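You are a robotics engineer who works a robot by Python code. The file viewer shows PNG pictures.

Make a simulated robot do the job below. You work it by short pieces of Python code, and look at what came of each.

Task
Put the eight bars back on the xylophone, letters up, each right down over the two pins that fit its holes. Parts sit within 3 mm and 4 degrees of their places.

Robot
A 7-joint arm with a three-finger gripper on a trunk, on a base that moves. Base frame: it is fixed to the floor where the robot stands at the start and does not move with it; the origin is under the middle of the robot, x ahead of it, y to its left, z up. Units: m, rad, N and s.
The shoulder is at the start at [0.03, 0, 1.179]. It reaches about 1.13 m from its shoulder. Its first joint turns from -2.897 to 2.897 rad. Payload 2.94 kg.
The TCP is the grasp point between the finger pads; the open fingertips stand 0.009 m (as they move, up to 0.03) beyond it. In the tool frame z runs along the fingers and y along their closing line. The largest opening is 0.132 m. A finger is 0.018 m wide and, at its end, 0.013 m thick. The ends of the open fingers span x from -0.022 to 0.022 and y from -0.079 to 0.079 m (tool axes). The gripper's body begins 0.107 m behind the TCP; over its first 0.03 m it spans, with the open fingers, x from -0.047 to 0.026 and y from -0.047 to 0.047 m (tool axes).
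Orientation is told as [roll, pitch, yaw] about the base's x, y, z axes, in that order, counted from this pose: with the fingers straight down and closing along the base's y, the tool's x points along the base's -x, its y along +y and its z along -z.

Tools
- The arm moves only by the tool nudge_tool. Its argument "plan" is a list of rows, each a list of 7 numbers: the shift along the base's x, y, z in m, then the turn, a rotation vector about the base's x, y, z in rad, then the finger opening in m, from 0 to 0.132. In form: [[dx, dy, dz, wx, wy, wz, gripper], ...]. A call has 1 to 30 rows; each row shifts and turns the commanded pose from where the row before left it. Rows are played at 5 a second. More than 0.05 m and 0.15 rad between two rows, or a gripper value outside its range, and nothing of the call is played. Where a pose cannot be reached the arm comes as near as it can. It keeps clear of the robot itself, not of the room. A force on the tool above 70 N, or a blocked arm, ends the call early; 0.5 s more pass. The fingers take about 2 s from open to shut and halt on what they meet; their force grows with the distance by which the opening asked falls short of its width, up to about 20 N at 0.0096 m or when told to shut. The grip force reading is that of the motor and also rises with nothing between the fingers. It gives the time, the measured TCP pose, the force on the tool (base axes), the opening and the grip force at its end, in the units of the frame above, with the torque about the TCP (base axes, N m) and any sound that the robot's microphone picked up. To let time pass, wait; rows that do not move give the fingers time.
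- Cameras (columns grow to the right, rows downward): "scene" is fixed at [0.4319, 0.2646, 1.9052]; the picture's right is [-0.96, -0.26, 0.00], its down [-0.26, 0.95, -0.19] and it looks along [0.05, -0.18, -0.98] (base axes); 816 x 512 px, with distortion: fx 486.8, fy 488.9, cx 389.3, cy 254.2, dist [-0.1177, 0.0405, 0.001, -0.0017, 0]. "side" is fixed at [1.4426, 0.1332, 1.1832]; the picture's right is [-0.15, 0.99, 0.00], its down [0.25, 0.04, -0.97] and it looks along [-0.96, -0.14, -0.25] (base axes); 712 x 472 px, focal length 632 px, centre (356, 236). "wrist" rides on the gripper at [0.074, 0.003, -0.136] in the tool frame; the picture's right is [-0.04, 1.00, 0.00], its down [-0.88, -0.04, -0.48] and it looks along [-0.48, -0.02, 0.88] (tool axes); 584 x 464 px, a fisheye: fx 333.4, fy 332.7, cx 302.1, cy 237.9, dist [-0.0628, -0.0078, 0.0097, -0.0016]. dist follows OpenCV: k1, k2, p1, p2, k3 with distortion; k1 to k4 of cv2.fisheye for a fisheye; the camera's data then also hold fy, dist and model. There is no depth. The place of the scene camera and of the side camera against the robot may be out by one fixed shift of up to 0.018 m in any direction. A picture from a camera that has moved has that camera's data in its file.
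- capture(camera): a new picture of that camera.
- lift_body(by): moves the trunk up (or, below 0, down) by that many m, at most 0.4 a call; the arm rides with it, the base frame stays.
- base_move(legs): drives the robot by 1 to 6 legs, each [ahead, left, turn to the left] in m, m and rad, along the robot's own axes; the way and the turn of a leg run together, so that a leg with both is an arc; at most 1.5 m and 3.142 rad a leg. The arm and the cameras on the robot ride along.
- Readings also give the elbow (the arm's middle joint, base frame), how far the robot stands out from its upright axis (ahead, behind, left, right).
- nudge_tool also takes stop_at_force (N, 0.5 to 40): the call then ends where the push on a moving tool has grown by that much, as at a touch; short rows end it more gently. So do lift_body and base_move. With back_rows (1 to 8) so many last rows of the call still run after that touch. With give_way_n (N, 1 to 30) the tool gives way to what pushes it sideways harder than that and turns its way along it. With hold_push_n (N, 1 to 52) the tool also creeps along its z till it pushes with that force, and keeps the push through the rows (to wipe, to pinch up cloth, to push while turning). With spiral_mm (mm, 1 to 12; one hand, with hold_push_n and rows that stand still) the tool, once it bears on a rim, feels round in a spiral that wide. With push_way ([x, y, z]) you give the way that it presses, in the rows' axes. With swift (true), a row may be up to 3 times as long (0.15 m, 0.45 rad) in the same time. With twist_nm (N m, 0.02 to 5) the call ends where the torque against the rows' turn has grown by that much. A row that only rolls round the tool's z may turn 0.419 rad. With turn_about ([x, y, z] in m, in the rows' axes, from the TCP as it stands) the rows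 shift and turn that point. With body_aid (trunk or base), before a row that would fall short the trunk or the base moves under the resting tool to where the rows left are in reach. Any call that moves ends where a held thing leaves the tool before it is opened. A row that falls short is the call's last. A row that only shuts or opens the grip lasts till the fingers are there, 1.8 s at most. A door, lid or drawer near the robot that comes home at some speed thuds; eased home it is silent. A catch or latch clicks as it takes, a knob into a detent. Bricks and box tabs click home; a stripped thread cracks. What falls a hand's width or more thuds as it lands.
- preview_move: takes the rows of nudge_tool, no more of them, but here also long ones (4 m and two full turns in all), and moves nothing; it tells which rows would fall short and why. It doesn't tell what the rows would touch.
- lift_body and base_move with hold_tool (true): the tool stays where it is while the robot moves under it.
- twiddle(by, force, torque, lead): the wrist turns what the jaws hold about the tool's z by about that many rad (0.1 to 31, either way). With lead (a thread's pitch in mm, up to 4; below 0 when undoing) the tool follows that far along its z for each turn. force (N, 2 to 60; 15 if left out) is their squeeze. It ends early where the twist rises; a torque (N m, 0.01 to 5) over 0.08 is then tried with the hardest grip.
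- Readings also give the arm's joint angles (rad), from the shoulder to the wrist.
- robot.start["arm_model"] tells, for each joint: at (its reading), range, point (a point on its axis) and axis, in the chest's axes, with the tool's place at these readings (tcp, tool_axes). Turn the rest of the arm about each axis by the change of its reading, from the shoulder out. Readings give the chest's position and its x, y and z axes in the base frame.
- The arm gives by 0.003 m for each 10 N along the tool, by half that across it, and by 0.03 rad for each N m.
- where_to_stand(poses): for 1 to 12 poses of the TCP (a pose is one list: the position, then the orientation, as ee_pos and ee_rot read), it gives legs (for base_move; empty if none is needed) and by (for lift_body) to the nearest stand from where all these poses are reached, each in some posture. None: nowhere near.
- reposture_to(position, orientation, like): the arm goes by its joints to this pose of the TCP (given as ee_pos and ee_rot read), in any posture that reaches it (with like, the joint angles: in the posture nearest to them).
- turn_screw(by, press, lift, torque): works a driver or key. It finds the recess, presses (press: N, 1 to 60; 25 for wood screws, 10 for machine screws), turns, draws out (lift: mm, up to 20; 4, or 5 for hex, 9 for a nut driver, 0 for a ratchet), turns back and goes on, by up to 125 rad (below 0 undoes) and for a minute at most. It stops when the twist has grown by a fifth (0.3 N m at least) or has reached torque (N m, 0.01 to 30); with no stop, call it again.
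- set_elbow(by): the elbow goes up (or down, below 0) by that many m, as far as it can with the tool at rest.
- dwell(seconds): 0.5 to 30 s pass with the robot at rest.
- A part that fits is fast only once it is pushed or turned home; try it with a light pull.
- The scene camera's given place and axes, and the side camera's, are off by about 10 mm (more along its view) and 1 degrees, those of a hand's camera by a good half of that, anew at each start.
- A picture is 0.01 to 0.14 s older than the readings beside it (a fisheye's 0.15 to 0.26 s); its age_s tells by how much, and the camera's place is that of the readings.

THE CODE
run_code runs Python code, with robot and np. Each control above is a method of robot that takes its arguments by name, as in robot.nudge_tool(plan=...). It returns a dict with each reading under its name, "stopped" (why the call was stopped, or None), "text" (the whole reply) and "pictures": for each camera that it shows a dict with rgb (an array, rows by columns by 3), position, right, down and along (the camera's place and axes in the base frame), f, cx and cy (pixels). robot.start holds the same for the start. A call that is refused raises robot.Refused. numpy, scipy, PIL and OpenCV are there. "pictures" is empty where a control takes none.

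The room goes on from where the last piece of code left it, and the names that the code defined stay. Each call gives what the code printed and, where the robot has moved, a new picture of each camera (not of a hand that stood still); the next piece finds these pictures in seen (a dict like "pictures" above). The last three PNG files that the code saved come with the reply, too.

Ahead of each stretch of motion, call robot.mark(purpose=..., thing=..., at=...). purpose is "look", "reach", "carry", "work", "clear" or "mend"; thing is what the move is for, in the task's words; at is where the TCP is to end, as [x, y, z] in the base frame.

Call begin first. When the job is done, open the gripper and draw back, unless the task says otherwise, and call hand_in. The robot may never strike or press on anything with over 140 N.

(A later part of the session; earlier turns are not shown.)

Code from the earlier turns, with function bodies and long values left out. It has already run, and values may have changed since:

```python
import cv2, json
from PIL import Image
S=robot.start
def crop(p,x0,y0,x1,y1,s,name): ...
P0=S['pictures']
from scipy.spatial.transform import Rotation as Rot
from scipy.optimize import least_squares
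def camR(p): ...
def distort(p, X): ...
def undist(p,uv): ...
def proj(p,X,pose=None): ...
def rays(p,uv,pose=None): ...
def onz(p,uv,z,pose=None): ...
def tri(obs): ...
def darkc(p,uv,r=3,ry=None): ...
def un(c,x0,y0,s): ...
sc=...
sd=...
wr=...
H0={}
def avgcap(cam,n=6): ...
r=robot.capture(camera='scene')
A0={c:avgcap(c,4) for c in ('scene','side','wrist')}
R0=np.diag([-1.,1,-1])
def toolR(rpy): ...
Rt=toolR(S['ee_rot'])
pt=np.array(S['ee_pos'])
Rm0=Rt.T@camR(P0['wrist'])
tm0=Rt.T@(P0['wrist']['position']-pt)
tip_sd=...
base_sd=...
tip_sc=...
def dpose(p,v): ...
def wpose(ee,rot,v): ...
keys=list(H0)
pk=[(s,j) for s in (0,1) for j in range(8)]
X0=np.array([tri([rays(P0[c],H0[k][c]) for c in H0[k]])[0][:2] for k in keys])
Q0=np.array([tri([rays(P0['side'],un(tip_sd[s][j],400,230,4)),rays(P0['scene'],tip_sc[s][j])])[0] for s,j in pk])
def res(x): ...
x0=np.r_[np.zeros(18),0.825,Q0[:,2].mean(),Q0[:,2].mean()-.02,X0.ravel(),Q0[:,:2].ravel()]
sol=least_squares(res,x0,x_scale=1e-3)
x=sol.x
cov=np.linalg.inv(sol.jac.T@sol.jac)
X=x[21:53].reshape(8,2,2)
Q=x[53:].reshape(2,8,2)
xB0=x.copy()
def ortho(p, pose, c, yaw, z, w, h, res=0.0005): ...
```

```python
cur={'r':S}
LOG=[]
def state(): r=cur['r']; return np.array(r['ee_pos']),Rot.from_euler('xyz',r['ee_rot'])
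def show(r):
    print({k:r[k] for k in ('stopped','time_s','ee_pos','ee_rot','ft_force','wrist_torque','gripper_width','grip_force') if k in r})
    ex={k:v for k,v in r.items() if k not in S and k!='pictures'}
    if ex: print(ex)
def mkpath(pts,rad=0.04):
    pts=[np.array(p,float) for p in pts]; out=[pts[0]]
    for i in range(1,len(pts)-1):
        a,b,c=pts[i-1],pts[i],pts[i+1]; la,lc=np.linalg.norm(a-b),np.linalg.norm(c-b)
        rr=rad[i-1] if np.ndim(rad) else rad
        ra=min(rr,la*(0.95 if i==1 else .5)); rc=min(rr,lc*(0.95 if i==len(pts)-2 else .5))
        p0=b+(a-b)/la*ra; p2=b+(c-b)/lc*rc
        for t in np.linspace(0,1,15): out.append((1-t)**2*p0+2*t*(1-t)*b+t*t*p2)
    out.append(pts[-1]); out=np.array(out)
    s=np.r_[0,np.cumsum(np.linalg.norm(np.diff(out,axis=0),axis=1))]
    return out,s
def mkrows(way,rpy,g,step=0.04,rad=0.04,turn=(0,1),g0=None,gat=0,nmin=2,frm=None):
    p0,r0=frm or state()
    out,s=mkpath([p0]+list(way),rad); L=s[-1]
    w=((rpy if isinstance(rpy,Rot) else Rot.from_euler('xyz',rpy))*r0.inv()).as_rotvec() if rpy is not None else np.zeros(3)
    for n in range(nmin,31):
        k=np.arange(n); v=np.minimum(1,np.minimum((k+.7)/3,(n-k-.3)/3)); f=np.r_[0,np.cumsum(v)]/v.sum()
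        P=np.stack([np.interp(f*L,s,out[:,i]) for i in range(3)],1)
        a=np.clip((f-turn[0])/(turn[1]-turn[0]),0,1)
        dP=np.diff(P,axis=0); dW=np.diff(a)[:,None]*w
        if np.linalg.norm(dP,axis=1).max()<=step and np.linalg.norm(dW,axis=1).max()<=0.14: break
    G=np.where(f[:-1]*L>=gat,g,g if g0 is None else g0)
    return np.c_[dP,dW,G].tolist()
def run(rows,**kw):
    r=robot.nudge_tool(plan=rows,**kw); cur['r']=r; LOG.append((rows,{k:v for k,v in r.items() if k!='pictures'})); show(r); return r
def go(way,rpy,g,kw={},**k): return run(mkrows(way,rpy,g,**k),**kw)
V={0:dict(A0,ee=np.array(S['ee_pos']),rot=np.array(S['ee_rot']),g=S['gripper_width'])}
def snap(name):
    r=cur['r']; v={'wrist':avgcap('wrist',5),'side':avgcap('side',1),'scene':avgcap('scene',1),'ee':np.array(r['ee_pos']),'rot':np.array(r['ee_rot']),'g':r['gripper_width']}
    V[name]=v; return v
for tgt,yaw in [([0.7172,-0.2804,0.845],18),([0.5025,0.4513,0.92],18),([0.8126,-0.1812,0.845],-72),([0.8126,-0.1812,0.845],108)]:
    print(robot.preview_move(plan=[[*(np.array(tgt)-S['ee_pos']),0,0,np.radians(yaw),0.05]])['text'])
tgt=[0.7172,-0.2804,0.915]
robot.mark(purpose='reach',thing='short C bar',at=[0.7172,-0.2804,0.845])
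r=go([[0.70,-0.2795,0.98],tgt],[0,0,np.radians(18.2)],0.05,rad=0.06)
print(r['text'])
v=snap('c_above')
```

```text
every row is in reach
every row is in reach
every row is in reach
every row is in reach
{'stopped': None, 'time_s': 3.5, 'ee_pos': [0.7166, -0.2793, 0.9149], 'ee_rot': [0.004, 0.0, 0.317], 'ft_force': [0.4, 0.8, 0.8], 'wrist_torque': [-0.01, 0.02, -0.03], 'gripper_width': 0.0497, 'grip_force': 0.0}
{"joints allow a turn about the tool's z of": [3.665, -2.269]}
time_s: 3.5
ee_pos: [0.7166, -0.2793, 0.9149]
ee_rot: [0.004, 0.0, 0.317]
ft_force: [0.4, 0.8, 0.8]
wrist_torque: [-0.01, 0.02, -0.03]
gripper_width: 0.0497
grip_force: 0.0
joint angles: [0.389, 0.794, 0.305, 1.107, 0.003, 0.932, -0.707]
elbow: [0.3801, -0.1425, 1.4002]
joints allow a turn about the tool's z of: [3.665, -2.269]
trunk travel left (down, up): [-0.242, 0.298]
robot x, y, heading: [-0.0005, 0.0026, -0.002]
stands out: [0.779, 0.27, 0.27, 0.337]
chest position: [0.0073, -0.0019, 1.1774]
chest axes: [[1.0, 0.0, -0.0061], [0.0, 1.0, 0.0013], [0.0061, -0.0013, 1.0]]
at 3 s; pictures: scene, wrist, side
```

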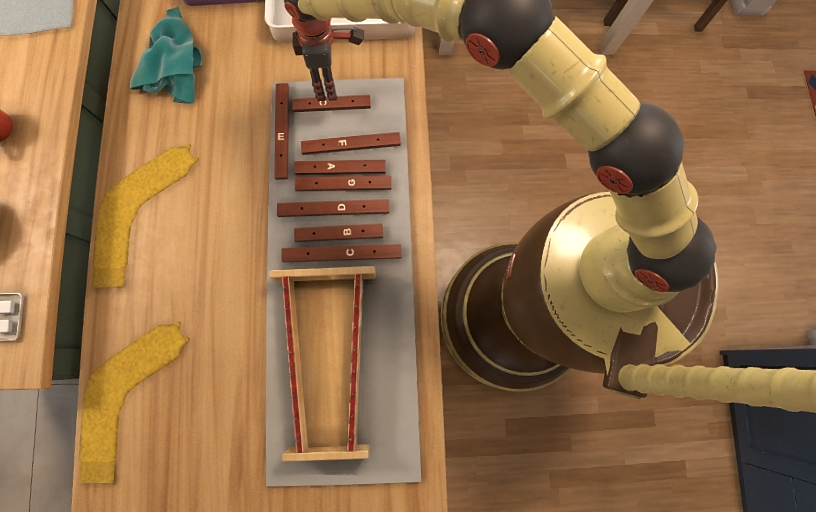

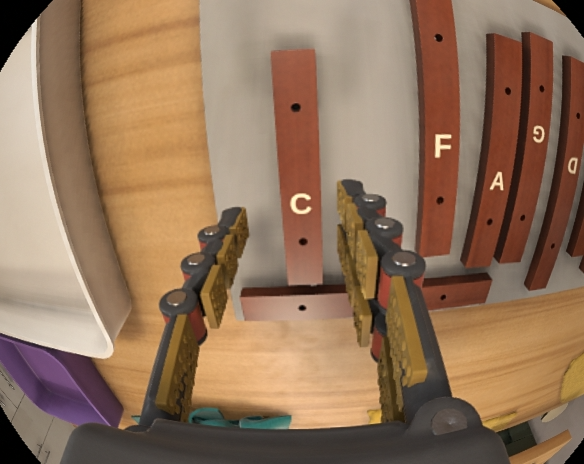

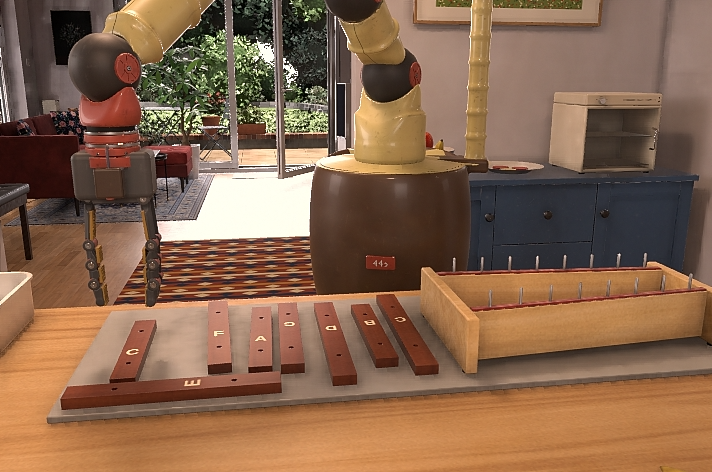

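```python
p=v['wrist']; print({k:p[k] for k in ('position','right','down','along')}); print({k:r['pictures']['wrist'][k] for k in ('position','right','down','along')})
Rt=toolR(v['rot']); print((Rt.T@camR(p)).T.round(4),Rt.T@(p['position']-v['ee']))
print({k:A0['wrist'][k] for k in ('position','right','down','along')})
print(v['scene']['position'],v['side']['position'])
crop(v['side'],70,190,180,315,8,'a.png')
crop(v['wrist'],150,160,440,400,4,'b.png')
crop(v['scene'],285,20,375,120,9,'c.png')
```

```text
{'position': array([ 0.6448, -0.2988,  1.0519]), 'right': array([-0.2678,  0.9634,  0.004 ]), 'down': array([0.8483, 0.2339, 0.4751]), 'along': array([ 0.4568,  0.1306, -0.8799])}
Traceback (most recent call last):
  File "code7", line 2, in <module>
    p=v['wrist']; print({k:p[k] for k in ('position','right','down','along')}); print({k:r['pictures']['wrist'][k] for k in ('position','right','down','along')})
                                                                                         ~~~~~~~~~~~~~^^^^^^^^^
KeyError: 'wrist'
at 3 s; pictures: none, as the robot has not moved
```

```python
Rt=toolR(v['rot']); print((Rt.T@camR(p)).T.round(4),Rt.T@(p['position']-v['ee']))
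print({k:A0['wrist'][k] for k in ('position','right','down','along')})
print(v['scene']['position'],v['side']['position'])
crop(v['side'],70,190,180,315,8,'a.png')
crop(v['wrist'],150,160,440,400,4,'b.png')
crop(v['scene'],285,20,375,120,9,'c.png')
```

```text
[[-0.0458  0.9989  0.    ]
 [-0.8789 -0.0403 -0.4753]
 [-0.4748 -0.0218  0.8798]] [ 0.07430104  0.00440087 -0.13698349]
{'position': array([ 0.3495, -0.2607,  1.2434]), 'right': array([0.0448, 0.999 , 0.0012]), 'down': array([ 0.8788, -0.0399,  0.4754]), 'along': array([ 0.475 , -0.0202, -0.8798])}
[0.4319 0.2646 1.9052] [1.4426 0.1332 1.1832]
at 3 s; pictures: a.png, b.png, c.png
```

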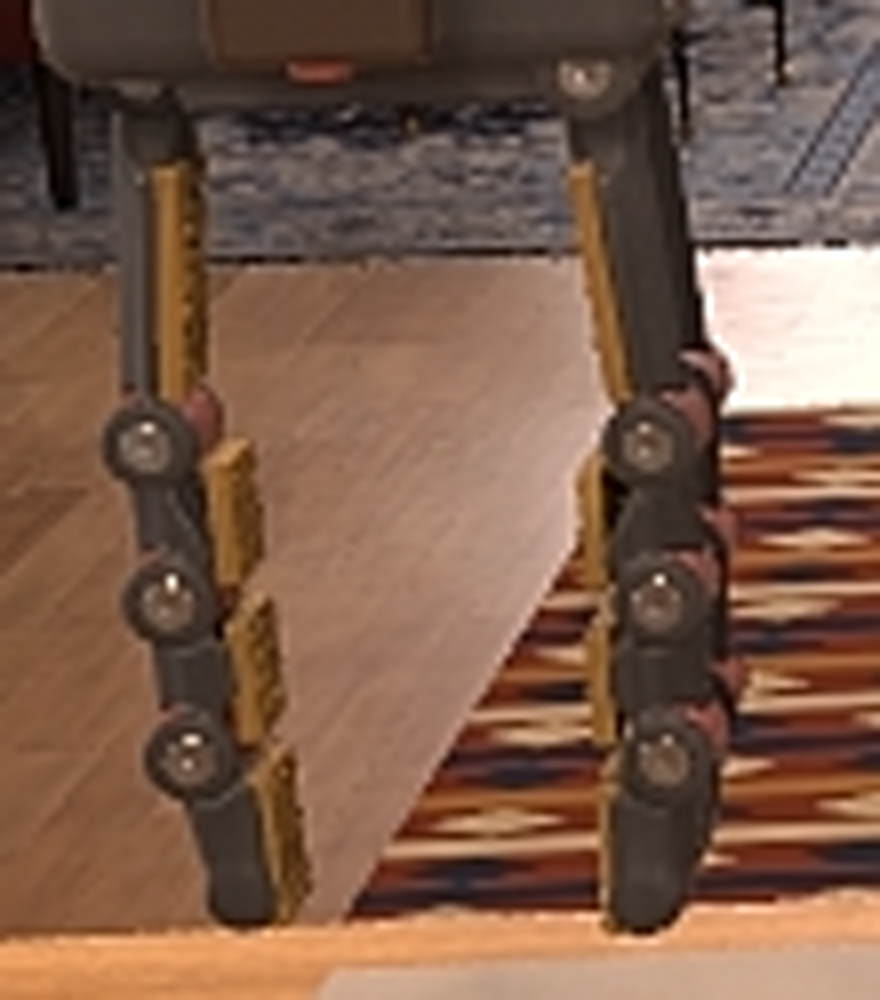

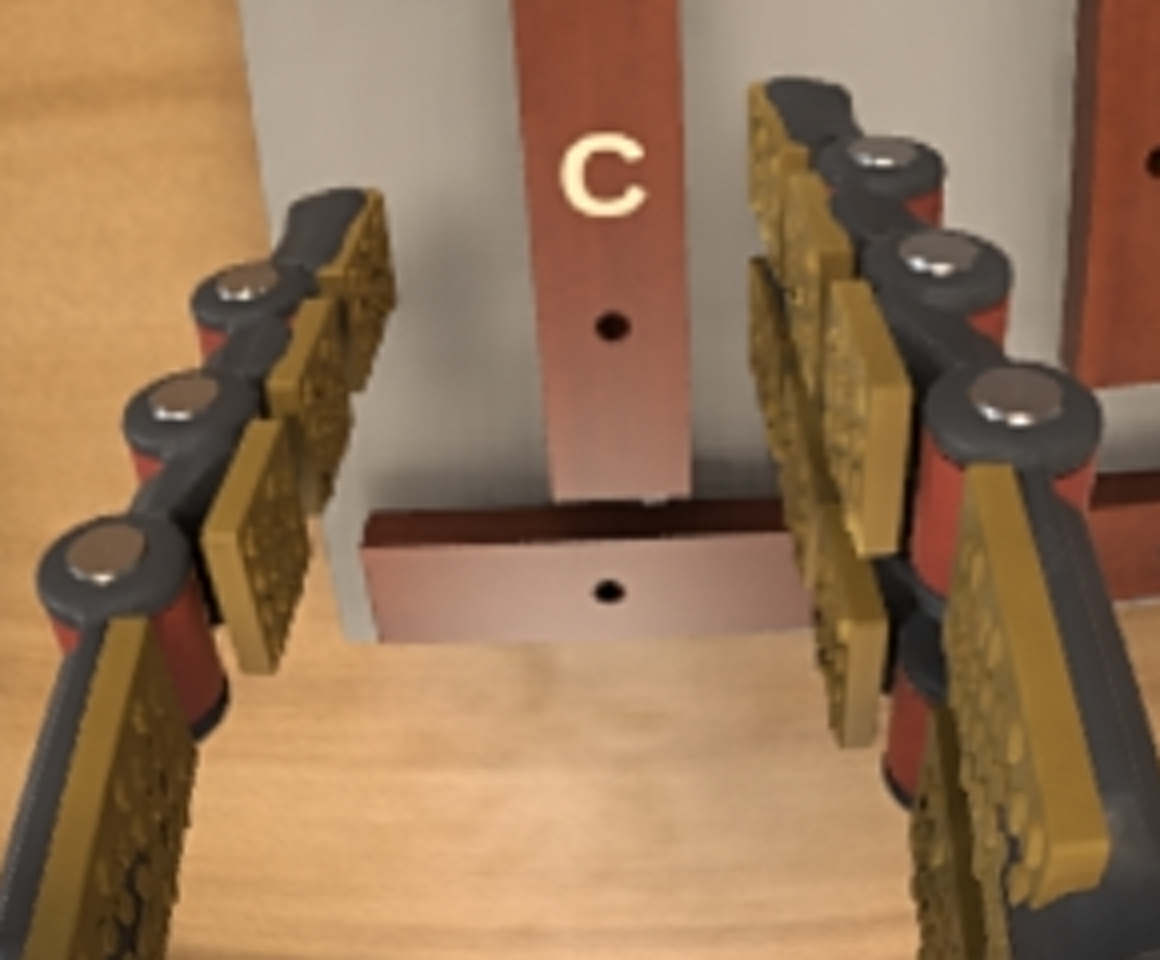

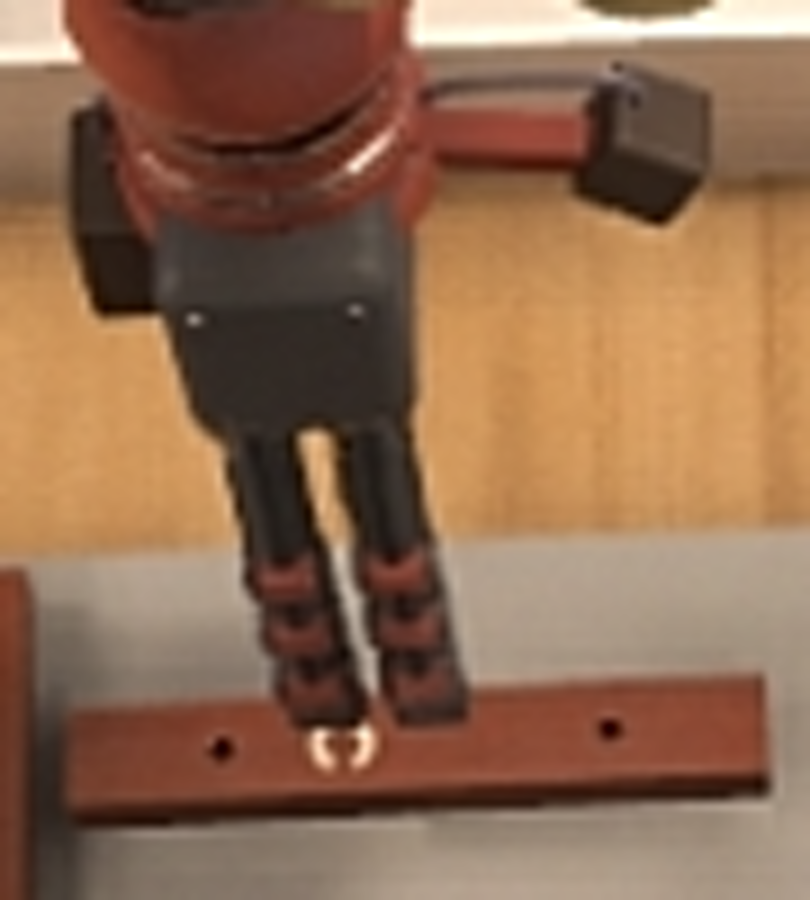

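```python
def wcam(p,m):
    R=camR(p); return R@Rot.from_rotvec(m[:3]).as_matrix(), np.array(p['position'])+R@m[3:]
OBS=[] # (view, cam, kind, key, uv, sigma)
for k in keys:
    for c,uv in H0[k].items():
        if c=='wrist': uv=darkc(A0['wrist'],uv,3.3)
        OBS.append((0,c,'hole',k,uv,0.2 if c!='side' else 0.3))
for s,j in pk:
    OBS+= [(0,'side','tip',(s,j),un(tip_sd[s][j],400,230,4),0.4),(0,'side','base',(s,j),un(base_sd[s][j],400,230,4),0.5),(0,'scene','tip',(s,j),tip_sc[s][j],0.5)]
for k,uv in {('c',0):(295,107),('c',1):(303,241),('F',0):(438,38),('F',1):(440,200),('A',0):(508,91),('A',1):(490,221),('G',0):(542,88),('G',1):(523,217),('D',0):(578,115),('D',1):(553,245),('E',0):(302,307),('E',1):(443,296)}.items():
    q=darkc(v['wrist'],uv,6.5 if k[0] in 'cF' else 4.5); OBS.append(('c_above','wrist','hole',k,q,0.2))
CAL={'x':xB0.copy()}
def unpack(x): return x[18:21],x[21:53].reshape(-1,2),x[53:85].reshape(-1,2)
def campose(view,c,x=None):
    x=CAL['x'] if x is None else x
    p=(V[view] if not isinstance(view,dict) else view)[c]
    return dpose(p,x[:6]) if c=='scene' else dpose(p,x[6:12]) if c=='side' else wcam(p,x[12:18])
def ba(verbose=True):
    grp={}
    for o in OBS: grp.setdefault((o[0],o[1]),[]).append(o)
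    def res(x,det=False):
        (zb,zt,zf),X,Q=unpack(x); r=[]; D={}
        for (vw,c),os in grp.items():
            W=np.array([[*X[keys.index(o[3])],zb] if o[2]=='hole' else [*Q[pk.index(o[3])],zt if o[2]=='tip' else zf] for o in os])
            e=proj(V[vw][c],W,campose(vw,c,x))-np.array([o[4] for o in os]); D[vw,c]=e
            r.append((e/np.array([o[5] for o in os])[:,None]).ravel())
        if det: return D
        for o in (0,6): r+=[x[o:o+3]/0.012,x[o+3:o+6]/0.012]
        r+=[x[12:15]/0.006,x[15:18]/0.0035]
        return np.concatenate(r)
    sol=least_squares(res,CAL['x'],x_scale=1e-3); x=CAL['x']=sol.x
    if verbose:
        print(sol.cost,len(sol.fun)); print(x[:18].reshape(3,6).round(4),x[18:21].round(4))
        cov=np.linalg.inv(sol.jac.T@sol.jac); print(np.sqrt(np.diag(cov))[12:23].round(4))
        print({k:np.sqrt((e**2).mean()).round(2) for k,e in res(x,True).items()})
        X=x[21:53].reshape(8,2,2); Q=x[53:85].reshape(2,8,2)
        for k,h in zip(sc,X): d=h[1]-h[0]; print(k,h.mean(0).round(4),np.linalg.norm(d).round(4),np.degrees(np.arctan2(d[1],d[0])).round(2))
        for j in range(8): d=Q[1,j]-Q[0,j]; print(j,Q[:,j].mean(0).round(4),np.linalg.norm(d).round(4),np.degrees(np.arctan2(d[1],d[0])).round(2))
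ba()
# end board corners (scene + side)
def t2(a,b): return tri([rays(P0['scene'],un(a,255,255,5),campose(0,'scene')),rays(P0['side'],un(b,400,230,4),campose(0,'side'))])
for n,a,b in [('far outer',(73,77),(276,362)),('far inner',(73,112),(316,356)),('near outer',(598,58),(85,151)),('near inner',(599,94),(121,149)),('small near inner',(567,977),(992,128)),('small near outer',(568,1016),(1021,127))]:
    print(n,*[np.round(q,4) for q in t2(a,b)])
# fingers in tool frame: rays cut with planes x=const
def intool(vw,c,uv,xp):
    w=V[vw]; Rt=toolR(w['rot']); t,d=rays(w[c],uv,campose(vw,c)); t=Rt.T@(t-w['ee']); d=d[0]@Rt
    return (t+d*(xp-t[0])/d[0]).round(4)
for n,uv,xp in [('thumb tip',(243,927),-.009),('thumb pad end',(290,920),-.009),('thumb back',(207,890),-.009),('thumb k3',(187,755),-.01),('thumb k3 back',(143,757),-.009),('thumb k2',(167,600),-.01),('thumb k1',(148,443),-.01),('thumb k1 back',(102,443),-.009),('f tip',(640,933),-.022),('f pad end',(600,922),-.022),('f k3',(660,757),-.023),('f k2',(655,600),-.023),('f k1',(647,443),-.023)]:
    print(n,intool('c_above','side',un(uv,70,190,8),xp))
for n,uv,xp in [('thumb pad end',(382,192),.009),('thumb k3',(245,283),.01),('thumb k2',(185,396),.01),('thumb k1',(106,553),.01),('f pad end',(750,86),.022),('f k3',(882,152),.023),('f k2',(937,253),.023),('f k1',(1017,396),.023)]:
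    print(n,intool('c_above','wrist',un(uv,150,160,4),xp))
```

```text
Traceback (most recent call last):
  File "code9", line 12, in <module>
    q=darkc(v['wrist'],uv,6.5 if k[0] in 'cF' else 4.5); OBS.append(('c_above','wrist','hole',k,q,0.2))
  File "code3", line 50, in darkc
    bg=np.median(w[(d>1)&(d<1.5)])
                 ~^^^^^^^^^^^^^^^
IndexError: boolean index did not match indexed array along axis 1; size of axis is 13 but size of corresponding boolean axis is 15
at 3 s; pictures: none, as the robot has not moved
```

```python
OBS=[o for o in OBS if o[0]==0]
for k,uv in {('c',0):(295,107),('c',1):(303,241),('F',0):(438,38),('F',1):(440,200),('A',0):(508,91),('A',1):(490,221),('G',0):(542,88),('G',1):(523,217),('D',1):(553,245),('E',0):(302,307),('E',1):(443,296)}.items():
    q=darkc(v['wrist'],uv,6.5 if k[0] in 'cF' else 4.5); OBS.append(('c_above','wrist','hole',k,q,0.2))
CAL={'x':xB0.copy()}
def unpack(x): return x[18:21],x[21:53].reshape(-1,2),x[53:85].reshape(-1,2)
def campose(view,c,x=None):
    x=CAL['x'] if x is None else x
    p=(V[view] if not isinstance(view,dict) else view)[c]
    return dpose(p,x[:6]) if c=='scene' else dpose(p,x[6:12]) if c=='side' else wcam(p,x[12:18])
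def ba(verbose=True):
    grp={}
    for o in OBS: grp.setdefault((o[0],o[1]),[]).append(o)
    def res(x,det=False):
        (zb,zt,zf),X,Q=unpack(x); r=[]; D={}
        for (vw,c),os in grp.items():
            W=np.array([[*X[keys.index(o[3])],zb] if o[2]=='hole' else [*Q[pk.index(o[3])],zt if o[2]=='tip' else zf] for o in os])
            e=proj(V[vw][c],W,campose(vw,c,x))-np.array([o[4] for o in os]); D[vw,c]=e
            r.append((e/np.array([o[5] for o in os])[:,None]).ravel())
        if det: return D
        for o in (0,6): r+=[x[o:o+3]/0.012,x[o+3:o+6]/0.012]
        r+=[x[12:15]/0.006,x[15:18]/0.0035]
        return np.concatenate(r)
    sol=least_squares(res,CAL['x'],x_scale=1e-3); x=CAL['x']=sol.x
    if verbose:
        print(sol.cost,len(sol.fun)); print(x[:18].reshape(3,6).round(4),x[18:21].round(4))
        cov=np.linalg.inv(sol.jac.T@sol.jac); print(np.sqrt(np.diag(cov))[12:23].round(4))
        print({k:np.sqrt((e**2).mean()).round(2) for k,e in res(x,True).items()})
        X=x[21:53].reshape(8,2,2); Q=x[53:85].reshape(2,8,2)
        for k,h in zip(sc,X): d=h[1]-h[0]; print(k,h.mean(0).round(4),np.linalg.norm(d).round(4),np.degrees(np.arctan2(d[1],d[0])).round(2))
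        for j in range(8): d=Q[1,j]-Q[0,j]; print(j,Q[:,j].mean(0).round(4),np.linalg.norm(d).round(4),np.degrees(np.arctan2(d[1],d[0])).round(2))
ba()
def t2(a,b): return tri([rays(P0['scene'],un(a,255,255,5),campose(0,'scene')),rays(P0['side'],un(b,400,230,4),campose(0,'side'))])
for n,a,b in [('far outer',(73,77),(276,362)),('far inner',(73,112),(316,356)),('near outer',(598,58),(85,151)),('near inner',(599,94),(121,149)),('small near inner',(567,977),(992,128)),('small near outer',(568,1016),(1021,127))]:
    print(n,*[np.round(q,4) for q in t2(a,b)])
def intool(vw,c,uv,xp):
    w=V[vw]; Rt=toolR(w['rot']); t,d=rays(w[c],uv,campose(vw,c)); t=Rt.T@(t-w['ee']); d=d[0]@Rt
    return (t+d*(xp-t[0])/d[0]).round(4)
for n,uv,xp in [('thumb tip',(243,927),-.009),('thumb pad end',(290,920),-.009),('thumb back',(207,890),-.009),('thumb k3',(187,755),-.01),('thumb k3 back',(143,757),-.009),('thumb k2',(167,600),-.01),('thumb k1',(148,443),-.01),('thumb k1 back',(102,443),-.009),('f tip',(640,933),-.022),('f pad end',(600,922),-.022),('f k3',(660,757),-.023),('f k2',(655,600),-.023),('f k1',(647,443),-.023)]:
    print(n,intool('c_above','side',un(uv,70,190,8),xp))
for n,uv,xp in [('thumb pad end',(382,192),.009),('thumb k3',(245,283),.01),('thumb k2',(185,396),.01),('thumb k1',(106,553),.01),('f pad end',(750,86),.022),('f k3',(882,152),.023),('f k2',(937,253),.023),('f k1',(1017,396),.023)]:
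    print(n,intool('c_above','wrist',un(uv,150,160,4),xp))
# bar thickness from the side view (D's far end)
top=onz(P0['side'],un((913,285),40,280,3),CAL['x'][18],campose(0,'side'))[0]
t,d=rays(P0['side'],un((914,314.5),40,280,3),campose(0,'side')); print(top, t+d[0]*(top[0]-t[0])/d[0,0])
```

```text
23.282703463495412 222
[[-0.0131 -0.0001  0.0065 -0.0103 -0.0097 -0.0109]
 [ 0.0006  0.0029  0.0052  0.0043  0.0023 -0.0075]
 [-0.0045  0.0072 -0.0019  0.0004 -0.0019 -0.0029]] [0.824  0.9111 0.8877]
[0.0012 0.0018 0.0029 0.0025 0.0029 0.0031 0.0033 0.0033 0.0033 0.0027
 0.0024]
{(0, 'scene'): np.float64(0.13), (0, 'side'): np.float64(0.23), (0, 'wrist'): np.float64(0.06), ('c_above', 'wrist'): np.float64(0.04)}
c [ 0.7147 -0.2784] 0.1048 18.56
F [ 0.6386 -0.1903] 0.1298 21.24
A [ 0.6455 -0.1253] 0.1172 16.72
G [ 0.6264 -0.0887] 0.1236 16.68
D [ 0.6316 -0.0251] 0.1421 17.69
B [0.6023 0.0275] 0.1113 18.62
C [0.5826 0.0707] 0.1493 17.55
E [ 0.8093 -0.1791] 0.1362 108.32
0 [0.5903 0.1645] 0.1505 17.93
1 [0.5771 0.2054] 0.1441 18.12
2 [0.5634 0.2462] 0.1373 18.08
3 [0.55   0.2871] 0.1306 18.23
4 [0.5368 0.3281] 0.1249 18.16
5 [0.523  0.3689] 0.1181 18.17
6 [0.5095 0.4097] 0.1115 17.95
7 [0.4967 0.4504] 0.1055 17.89
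far outer [0.7082 0.1599 0.8856] [0.0009 0.0009]
far inner [0.7033 0.173  0.8863] [0.0001 0.0001]
near outer [0.4969 0.0909 0.8857] [0.0001 0.0001]
near inner [0.4923 0.1051 0.8857] [0.0005 0.0005]
small near inner [0.4072 0.4502 0.8855] [0.0005 0.0005]
small near outer [0.4024 0.4636 0.8852] [0.0005 0.0005]
thumb tip [-0.009  -0.0353  0.0273]
thumb pad end [-0.009  -0.0279  0.0265]
thumb back [-0.009  -0.0401  0.0206]
thumb k3 [-0.01   -0.0407 -0.0026]
thumb k3 back [-0.009  -0.0476 -0.0023]
thumb k2 [-0.01   -0.0411 -0.0285]
thumb k1 [-0.01   -0.0413 -0.0543]
thumb k1 back [-0.009  -0.0484 -0.0544]
f tip [-0.022   0.0285  0.0276]
f pad end [-0.022   0.0224  0.0253]
f k3 [-0.023   0.0341 -0.0023]
f k2 [-0.023   0.0354 -0.0284]
f k1 [-0.023   0.0362 -0.0541]
thumb pad end [ 0.009  -0.0273  0.0227]
thumb k3 [ 0.01   -0.0396 -0.0045]
thumb k2 [ 0.01   -0.0401 -0.0293]
thumb k1 [ 0.01   -0.0407 -0.0549]
f pad end [0.022  0.0214 0.0217]
f k3 [ 0.023   0.0334 -0.0044]
f k2 [ 0.023   0.0338 -0.0298]
f k1 [ 0.023   0.0347 -0.055 ]
[0.7547482  0.01359092 0.82403715] [0.7547482  0.01395488 0.81097169]
at 3 s; pictures: none, as the robot has not moved
```

```python
def mount_nom():
    Rs=[];ts=[]
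    for w in V.values():
        Rs.append(toolR(w['rot']).T@camR(w['wrist'])); ts.append(camR(w['wrist']).T@(w['ee']-w['wrist']['position']))
    return Rot.from_matrix(Rs).mean().as_matrix(),np.mean(ts,0)
MN={}; MN['R'],MN['t']=mount_nom()
def toolpose(w):
    w=V[w] if not isinstance(w,dict) else w
    R=camR(w['wrist']); return R@MN['R'].T, w['wrist']['position']+R@MN['t']
FO=[] # view, cam, side(-1 thumb,+1 finger), knuckle, face sign, uv
for sgn,kk,uv in [(-1,0,(187,755)),(-1,1,(167,600)),(-1,2,(148,443)),(1,0,(660,757)),(1,1,(655,600)),(1,2,(647,443))]: FO.append(('c_above','side',sgn,kk,-1,un(uv,70,190,8)))
for sgn,kk,uv in [(-1,0,(245,283)),(-1,1,(185,396)),(-1,2,(106,553)),(1,0,(882,152)),(1,1,(937,253)),(1,2,(1017,396))]: FO.append(('c_above','wrist',sgn,kk,1,un(uv,150,160,4)))
CAL['x']=np.r_[CAL['x'][:85],0.01,0.013,0.037,0.037,0.037,-0.003,-0.029,-0.055]
def ba(verbose=True):
    grp={}
    for o in OBS: grp.setdefault((o[0],o[1]),[]).append(o)
    def res(x,det=False):
        (zb,zt,zf),X,Q=unpack(x); r=[]; D={}
        for (vw,c),os in grp.items():
            W=np.array([[*X[keys.index(o[3])],zb] if o[2]=='hole' else [*Q[pk.index(o[3])],zt if o[2]=='tip' else zf] for o in os])
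            e=proj(V[vw][c],W,campose(vw,c,x))-np.array([o[4] for o in os]); D[vw,c]=e
            r.append((e/np.array([o[5] for o in os])[:,None]).ravel())
        a,b=x[85:87]; E=[]
        for vw,c,sgn,kk,fs,uv in FO:
            R,t=toolpose(vw); W=t+R@np.array([fs*(a+(b if sgn>0 else 0)),sgn*x[87+kk],x[90+kk]])
            e=proj(V[vw][c],W,campose(vw,c,x))[0]-uv; E.append(e); r.append(e/(0.4 if c=='side' else 0.8))
        D['fingers']=np.array(E)
        if det: return D
        for o in (0,6): r+=[x[o:o+3]/0.012,x[o+3:o+6]/0.012]
        r+=[x[12:15]/0.006,x[15:18]/0.0035,[(a-0.01)/0.001,(b-0.013)/0.0005]]
        return np.concatenate(r)
    sol=least_squares(res,CAL['x'],x_scale=1e-3); x=CAL['x']=sol.x
    if verbose:
        print(sol.cost,len(sol.fun)); print(x[:18].reshape(3,6).round(4),x[18:21].round(4),x[85:].round(4))
        cov=np.linalg.inv(sol.jac.T@sol.jac); print(np.sqrt(np.diag(cov))[12:23].round(4))
        print({k:float(np.sqrt((e**2).mean()).round(2)) for k,e in res(x,True).items()})
        X=x[21:53].reshape(8,2,2); Q=x[53:85].reshape(2,8,2)
        for k,h in zip(sc,X): d=h[1]-h[0]; print(k,h.mean(0).round(4),np.linalg.norm(d).round(4),np.degrees(np.arctan2(d[1],d[0])).round(2))
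        for j in range(8): d=Q[1,j]-Q[0,j]; print(j,Q[:,j].mean(0).round(4),np.linalg.norm(d).round(4),np.degrees(np.arctan2(d[1],d[0])).round(2))
ba()
def intool(vw,c,uv,xp,ax=0):
    Rt,ee=toolpose(vw); t,d=rays(V[vw][c],uv,campose(vw,c)); t=Rt.T@(t-ee); d=d[0]@Rt
    return (t+d*(xp-t[ax])/d[ax]).round(4)
for n,uv,xp in [('thumb tip',(243,927),-.009),('thumb pad end',(290,920),-.009),('f tip',(640,933),-.022),('f pad end',(600,922),-.022)]:
    print(n,intool('c_above','side',un(uv,70,190,8),xp))
def rpy_of(R): return Rot.from_matrix(R@R0.T).as_euler('xyz')
R,t=toolpose('c_above'); print(t,rpy_of(R))
R,t=toolpose(0); print(t,rpy_of(R))
```

```text
29.027990590279252 248
[[-0.012  -0.0012  0.0055 -0.012  -0.0092 -0.0136]
 [ 0.0014  0.0034  0.0029  0.0001  0.002  -0.0084]
 [-0.0028  0.0055 -0.0015  0.0045 -0.0022 -0.0034]] [0.8248 0.9117 0.8883] [ 0.0092  0.013   0.0371  0.0376  0.0383 -0.0023 -0.0279 -0.0536]
[0.0006 0.001  0.0014 0.0002 0.0016 0.0029 0.0033 0.0033 0.0033 0.0006
 0.0004]
{(0, 'scene'): 0.15, (0, 'side'): 0.23, (0, 'wrist'): 0.06, ('c_above', 'wrist'): 0.05, 'fingers': 0.28}
c [ 0.7127 -0.2751] 0.1045 18.49
F [ 0.6368 -0.1871] 0.1294 21.14
A [ 0.6438 -0.1224] 0.1168 16.6
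G [ 0.6249 -0.0859] 0.1231 16.55
D [ 0.6301 -0.0226] 0.1416 17.57
B [0.601  0.0298] 0.1109 18.51
C [0.5814 0.0729] 0.1488 17.41
E [ 0.8071 -0.1763] 0.1357 108.3
0 [0.5891 0.1662] 0.15 17.8
1 [0.576  0.2071] 0.1436 17.99
2 [0.5623 0.2478] 0.1369 17.95
3 [0.549  0.2886] 0.1302 18.11
4 [0.5359 0.3294] 0.1245 18.04
5 [0.5221 0.3701] 0.1177 18.06
6 [0.5088 0.4108] 0.1111 17.85
7 [0.496  0.4515] 0.1052 17.78
thumb tip [-0.009  -0.0319  0.0272]
thumb pad end [-0.009  -0.0246  0.0264]
f tip [-0.022   0.0315  0.0274]
f pad end [-0.022   0.0255  0.0251]
[ 0.71591325 -0.27870811  0.91528787] [0.00339255 0.00111976 0.31646324]
[ 0.42336896 -0.26407704  1.10681441] [0.00060793 0.00088207 0.00054056]
at 3 s; pictures: none, as the robot has not moved
```

```python
r=go([[0.7131,-0.2754,0.8425]],[0,0,np.radians(18.5)],0.044,step=0.025)
v=snap('c_down'); R,t=toolpose(v); print(t,rpy_of(R))
def addholes(vw,names,sig=0.2):
    (zb,zt,zf),X,Q=unpack(CAL['x']); p=V[vw]['wrist']; pose=campose(vw,'wrist')
    for k in keys:
        if k[0] not in names: continue
        W=np.array([*X[keys.index(k)],zb]); uv=proj(p,W,pose)[0]
        rad=0.0028*333/np.linalg.norm(W-pose[1])+2.2
        if not(14<uv[0]<570 and 14<uv[1]<450): continue
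        try: q=darkc(p,uv,rad)
        except Exception: continue
        dark=p['rgb'][int(round(q[1])),int(round(q[0])),0]
        ok=np.linalg.norm(q-uv)<4 and dark<45
        print(k,uv.round(1),(q-uv).round(2),round(dark),ok)
        if ok: OBS.append((vw,'wrist','hole',k,q,sig))
addholes('c_down','cFAE')
crop(v['side'],70,280,180,400,8,'a.png')
```

```text
{'stopped': None, 'time_s': 5.1, 'ee_pos': [0.7137, -0.2789, 0.8504], 'ee_rot': [-0.018, -0.005, 0.323], 'ft_force': [-3.0, -4.0, 15.1], 'wrist_torque': [-0.54, 0.01, -0.02], 'gripper_width': 0.0448, 'grip_force': 1.4}
{"joints allow a turn about the tool's z of": [3.665, -2.269]}
[ 0.7133685  -0.27828034  0.85239195] [-0.02051657 -0.00416978  0.32477252]
('c', 0) [293.9 123.4] [-18.78   2.43] 149 False
('c', 1) [302.2 292.4] [-12.29   5.82] 131 False
('F', 0) [484.2  35.8] [-3.71  2.36] 19 False
('F', 1) [473.5 243.8] [-3.44  0.98] 37 True
('A', 0) [560.1 109.3] [-3.39  1.3 ] 26 True
('A', 1) [525.6 265.8] [-3.37  0.39] 28 True
('E', 0) [300.5 360.9] [-1.64  0.2 ] 15 True
('E', 1) [464.  347.5] [-2.89 -0.39] 27 True
at 5 s; pictures: scene, wrist, side, a.png
```

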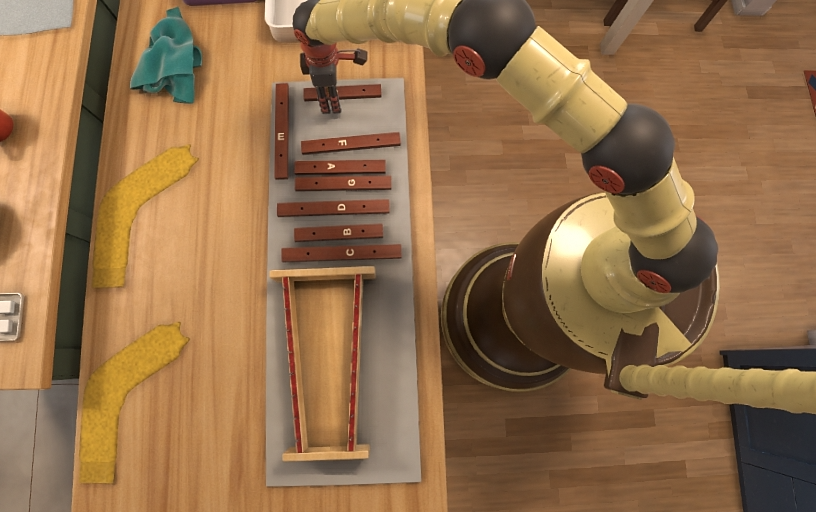

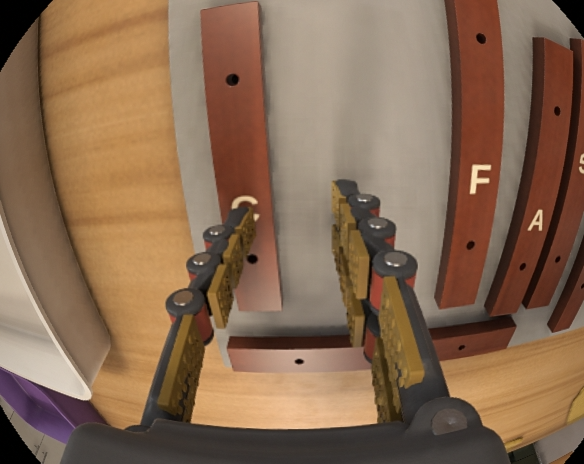

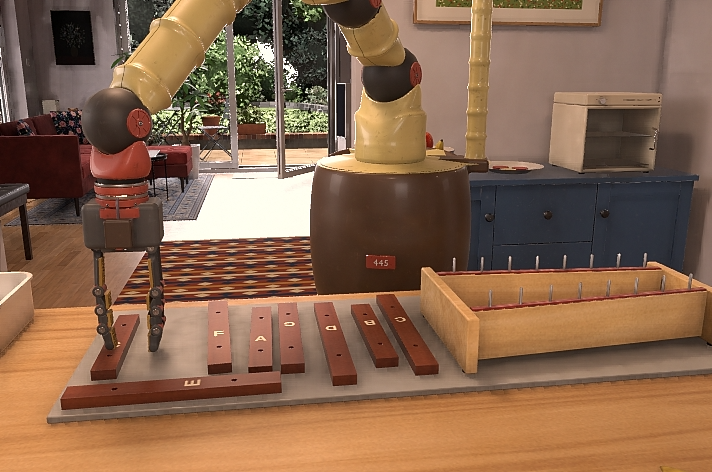

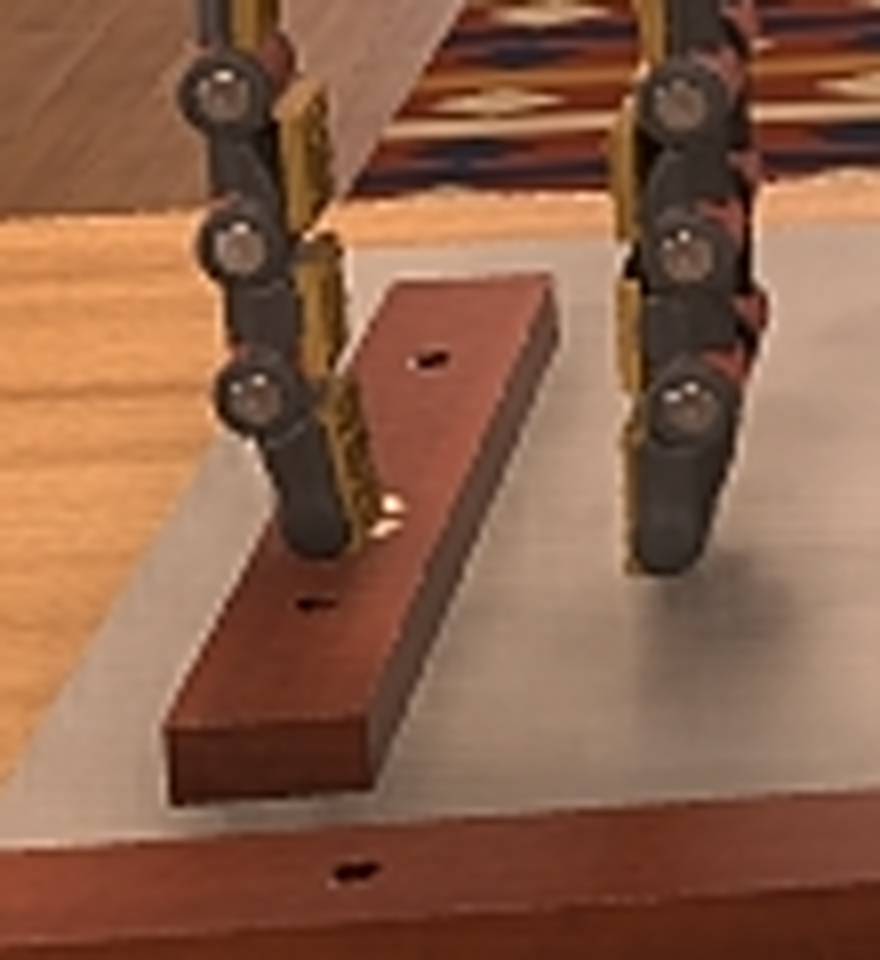

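```python
OBS=[o for o in OBS if o[0]!='c_down']
p=V['c_down']['wrist']
for k,uv,rr in [(('F',0),(481,38),8),(('F',1),(470,245),7),(('A',0),(557,111),6),(('A',1),(522,266),6),(('G',1),(558,259),5),(('E',0),(299,361),6),(('E',1),(461,347),5)]:
    OBS.append(('c_down','wrist','hole',k,darkc(p,uv,rr),0.2))
for k,uv,rr in [(('c2',0),(232,79),9.5),(('c2',1),(252,259),6)]:
    if k[1]==0: OBS.append(('c_down','wrist','hole',k,darkc(p,uv,rr),0.5))
    else: OBS.append(('c_down','wrist','hole',k,np.array([251.8,259.]),1.0))
OBS.append(('c_down','side','hole',('c2',0),darkc(V['c_down']['side'],un((432,359),70,280,8),4,2.4),0.3))
OBS.append(('c_down','side','hole',('c2',1),darkc(V['c_down']['side'],un((315,603),70,280,8),4,2.4),0.3))
# general fit, with a free tool pose for each view
x=CAL['x']; PAR={'scene':x[:6].copy(),'side':x[6:12].copy(),'mount':x[12:18].copy(),'z':x[18:21].copy(),'fing':x[85:].copy()}
for i,k in enumerate(keys): PAR['hole',k]=x[21+2*i:23+2*i].copy()
for i,k in enumerate(pk): PAR['pin',k]=x[53+2*i:55+2*i].copy()
for i in (0,1): PAR['hole',('c2',i)]=PAR['hole',('c',i)]+[-0.02,-0.03]
def toolprior(vw):
    w=V[vw]; R=camR(w['wrist']); R1,t1=R@MN['R'].T, w['wrist']['position']+R@MN['t']
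    return Rot.from_matrix([R1,toolR(w['rot'])]).mean().as_matrix(),(t1+w['ee'])/2
TP={}
def rv(v): return cv2.Rodrigues(np.array(v,float))[0]
def toolpose(vw,P=None):
    P=P or PAR
    if vw not in TP: TP[vw]=toolprior(vw)
    R,t=TP[vw]; d=P.get(('view',vw),np.zeros(6)); return rv(d[:3])@R,t+d[3:]
def mount(P=None):
    m=(P or PAR)['mount']; return MN['R']@rv(m[:3]), MN['R']@(m[3:]-MN['t'])
FIXR={c:camR(P0[c]) for c in ('scene','side')}
def campose(vw,c,P=None):
    P=P or PAR
    if c!='wrist': return rv(P[c][:3])@FIXR[c],P0[c]['position']+P[c][3:]
    R,t=toolpose(vw,P); Rm,tm=mount(P); return R@Rm,t+R@tm
def pt3(o,P):
    if o[2]=='hole': return [*P['hole',o[3]],P['z'][0]]
    if o[2]=='free': return P['free',o[3]]
    return [*P['pin',o[3]],P['z'][1 if o[2]=='tip' else 2]]
EXTRA=[]
def ba(verbose=True):
    MN['R'],MN['t']=mount_nom(); TP.clear()
    grp={}
    for o in OBS: grp.setdefault((o[0],o[1]),[]).append(o)
    for vw,c in grp:
        if c=='wrist': PAR.setdefault(('view',vw),np.zeros(6))
    ks=list(PAR); ix=np.cumsum([0]+[len(PAR[k]) for k in ks])
    def unp(x): return {k:x[ix[i]:ix[i+1]] for i,k in enumerate(ks)}
    def res(x,det=False):
        P=unp(x); r=[]; D={}
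        for (vw,c),os in grp.items():
            e=proj(V[vw][c],np.array([pt3(o,P) for o in os]),campose(vw,c,P))-np.array([o[4] for o in os]); D[vw,c]=e
            r.append((e/np.array([o[5] for o in os])[:,None]).ravel())
        f=P['fing']; E=[]
        for vw,c,sgn,kk,fs,uv in FO:
            R,t=toolpose(vw,P); W=t+R@np.array([fs*(f[0]+(f[1] if sgn>0 else 0)),sgn*f[2+kk],f[5+kk]])
            e=proj(V[vw][c],W,campose(vw,c,P))[0]-uv; E.append(e); r.append(e/(0.4 if c=='side' else 0.8))
        D['fingers']=np.array(E)
        for fn in EXTRA: e=fn(P); D[fn.__name__]=e; r.append(np.ravel(e))
        if det: return D
        for c in ('scene','side'): r+=[P[c][:3]/0.012,P[c][3:]/0.012]
        r+=[P['mount'][:3]/0.006,P['mount'][3:]/0.0035,[(f[0]-0.01)/0.001,(f[1]-0.013)/0.0005]]
        for k in ks:
            if k[0]=='view': r+=[P[k][:3]/0.0015,P[k][3:]/0.0006]
        return np.concatenate(r)
    sol=least_squares(res,np.concatenate([PAR[k] for k in ks]),x_scale=1e-3,max_nfev=8)
    PAR.update({k:q.copy() for k,q in unp(sol.x).items()})
    if verbose:
        print(sol.cost,len(sol.fun))
        for k in ks:
            if k[0] not in('hole','pin','free'): print(k,PAR[k].round(4))
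        print({k:float(np.sqrt((e**2).mean()).round(2)) for k,e in res(sol.x,True).items()})
    return res(sol.x,True)
def bar(k):
    a,b=PAR['hole',(k,0)],PAR['hole',(k,1)]; d=b-a; return (a+b)/2,np.arctan2(d[1],d[0]),np.linalg.norm(d)
def slot(j):
    a,b=PAR['pin',(0,j)],PAR['pin',(1,j)]; d=b-a; return (a+b)/2,np.arctan2(d[1],d[0]),np.linalg.norm(d)
np.set_printoptions(suppress=True,precision=4,linewidth=150)
D=ba()
for k in ['c','c2','F','A','G','E']: c_,y_,l_=bar(k); print(k,c_,np.degrees(y_),l_)
print(toolpose('c_down')[1],rpy_of(toolpose('c_down')[0]))
print(robot.preview_move(plan=[[0,0,0.01,0,0,0,0.05]]))
```

```text
35.43955007177732 288
scene [-0.0114 -0.002   0.0019 -0.0116 -0.0054 -0.0077]
side [ 0.0014  0.0035 -0.0008  0.0088  0.0017 -0.0083]
mount [-0.0047  0.0048  0.0034  0.0045 -0.0031 -0.0038]
z [0.8225 0.91   0.8864]
fing [ 0.0096  0.0129  0.0374  0.038   0.0386 -0.0018 -0.0277 -0.0535]
('view', 0) [-0.0006  0.0003  0.0008 -0.0003  0.0001 -0.0002]
('view', 'c_above') [-0.0015 -0.0011 -0.0006  0.001  -0.0005 -0.0007]
('view', 'c_down') [ 0.0021  0.0003 -0.0002 -0.0007  0.0004  0.0009]
{(0, 'scene'): 0.15, (0, 'side'): 0.23, (0, 'wrist'): 0.05, ('c_above', 'wrist'): 0.05, ('c_down', 'wrist'): 0.17, ('c_down', 'side'): 0.1, 'fingers': 0.23}
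c [ 0.7143 -0.2759] 18.240159406553406 0.10539852499740252
c2 [ 0.6971 -0.3115] 18.202507148882916 0.10569369042010819
F [ 0.6382 -0.1869] 20.965163354875465 0.13038322579281617
A [ 0.6455 -0.1217] 16.40005648522367 0.11776117013054077
G [ 0.6265 -0.0849] 16.36721229112563 0.12401273161213867
E [ 0.8099 -0.1766] 108.13183242046236 0.13675552033540586
[ 0.7129 -0.2783  0.852 ] [-0.0167 -0.0051  0.3234]
{'stopped': None, 'text': 'every row is in reach', 'every row is in reach': '', 'pictures': {}}
at 5 s; pictures: scene, wrist, side
```

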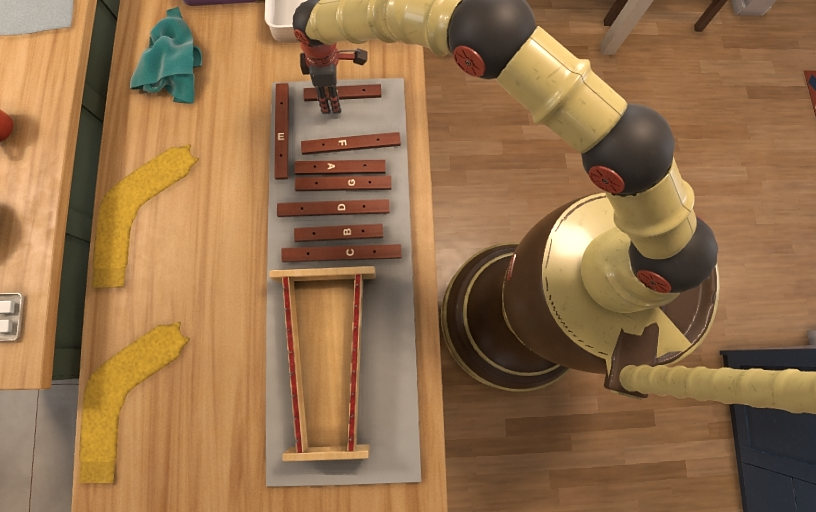

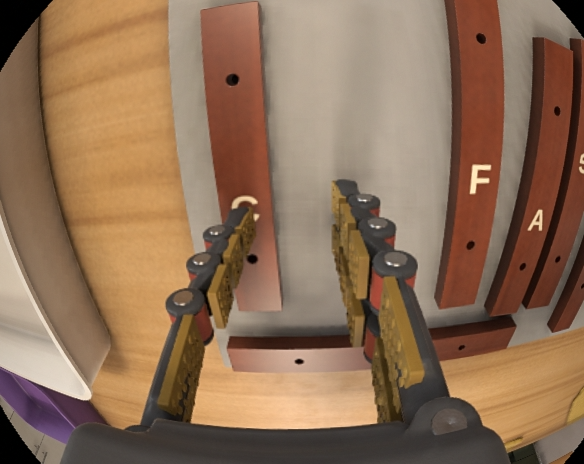

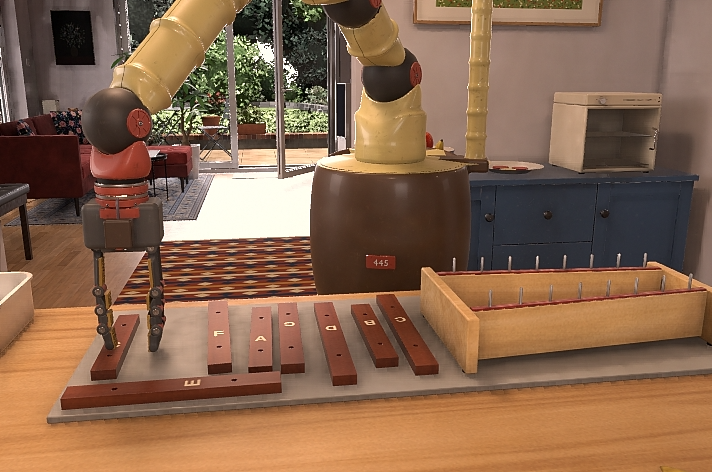

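```python
robot.mark(purpose='mend',thing='short C bar',at=[0.6971,-0.3115,0.842])
frm=(np.array([0.7131,-0.2754,0.8425]),Rot.from_euler('z',np.radians(18.5)))
r=go([[0.7131,-0.2754,0.872],[0.6971,-0.3115,0.866]],None,0.05,step=0.02,rad=0.012,frm=frm)
v=snap('c_above2'); R,t=toolpose('c_above2'); print(t,rpy_of(R))
def findholes(vw,names,tol=6,cam='wrist',quiet=False):
    p=V[vw][cam]; pose=campose(vw,cam); out={}
    Hh,Ww=p['rgb'].shape[:2]
    for n in names:
      for i in (0,1):
        k=(n,i); W=np.array([*PAR['hole',k],PAR['z'][0]]); uv=proj(p,W,pose)[0]
        rad=0.003*p['f']/np.linalg.norm(W-pose[1])+(2.0 if cam=='wrist' else 1.3)
        if not(14<uv[0]<Ww-14 and 14<uv[1]<Hh-14): continue
        try: q=darkc(p,darkc(p,uv,rad),rad)
        except Exception: continue
        px=p['rgb'][int(round(q[1])),int(round(q[0]))]
        ring=np.array([p['rgb'][int(round(q[1]+rad*np.sin(a))),int(round(q[0]+rad*np.cos(a)))] for a in np.arange(8)*np.pi/4])
        red=(ring[:,0]>1.15*ring[:,1]).all() and (ring[:,1]-ring[:,2]<0.7*(ring[:,0]-ring[:,1])).all()
        ok=np.linalg.norm(q-uv)<tol and px[0]<0.55*np.median(ring[:,0]) and red
        if not quiet: print(k,uv.round(1),(q-uv).round(2),round(px[0]),ok)
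        if ok: out[k]=q
    return out
def addholes(vw,names,sig=0.2,cam='wrist',**k):
    o=findholes(vw,names,cam=cam,**k)
    for k_,q in o.items(): OBS.append((vw,cam,'hole',k_,q,sig))
    return o
o=addholes('c_above2',['c2','F','A','G','E'])
```

```text
{'stopped': None, 'time_s': 6.3, 'ee_pos': [0.6976, -0.3136, 0.8658], 'ee_rot': [-0.003, -0.002, 0.323], 'ft_force': [0.4, 1.3, -0.4], 'wrist_torque': [0.02, -0.01, 0.0], 'gripper_width': 0.0495, 'grip_force': 0.1}
{"joints allow a turn about the tool's z of": [3.665, -2.094]}
[ 0.6979 -0.3133  0.8663] [-0.0018 -0.0026  0.3229]
('c2', 0) [291.1 118.4] [-6.26 -1.71] 26 False
('c2', 1) [299.5 278. ] [-4.22 -2.28] 23 True
('F', 0) [504.1  84.7] [-4.98 -2.67] 22 True
('F', 1) [485.3 261.4] [-3.75 -1.71] 27 True
('A', 0) [562.7 144.5] [-3.21 -2.41] 29 True
('A', 1) [527.8 277.6] [-2.77 -1.44] 15 True
('G', 1) [557.8 270.2] [-2.3  -1.33] 24 True
('E', 0) [332.9 365.7] [-3.84 -1.49] 12 True
('E', 1) [473.6 348.6] [-2.88 -0.99] 28 True
at 6 s; pictures: scene, wrist, side
```

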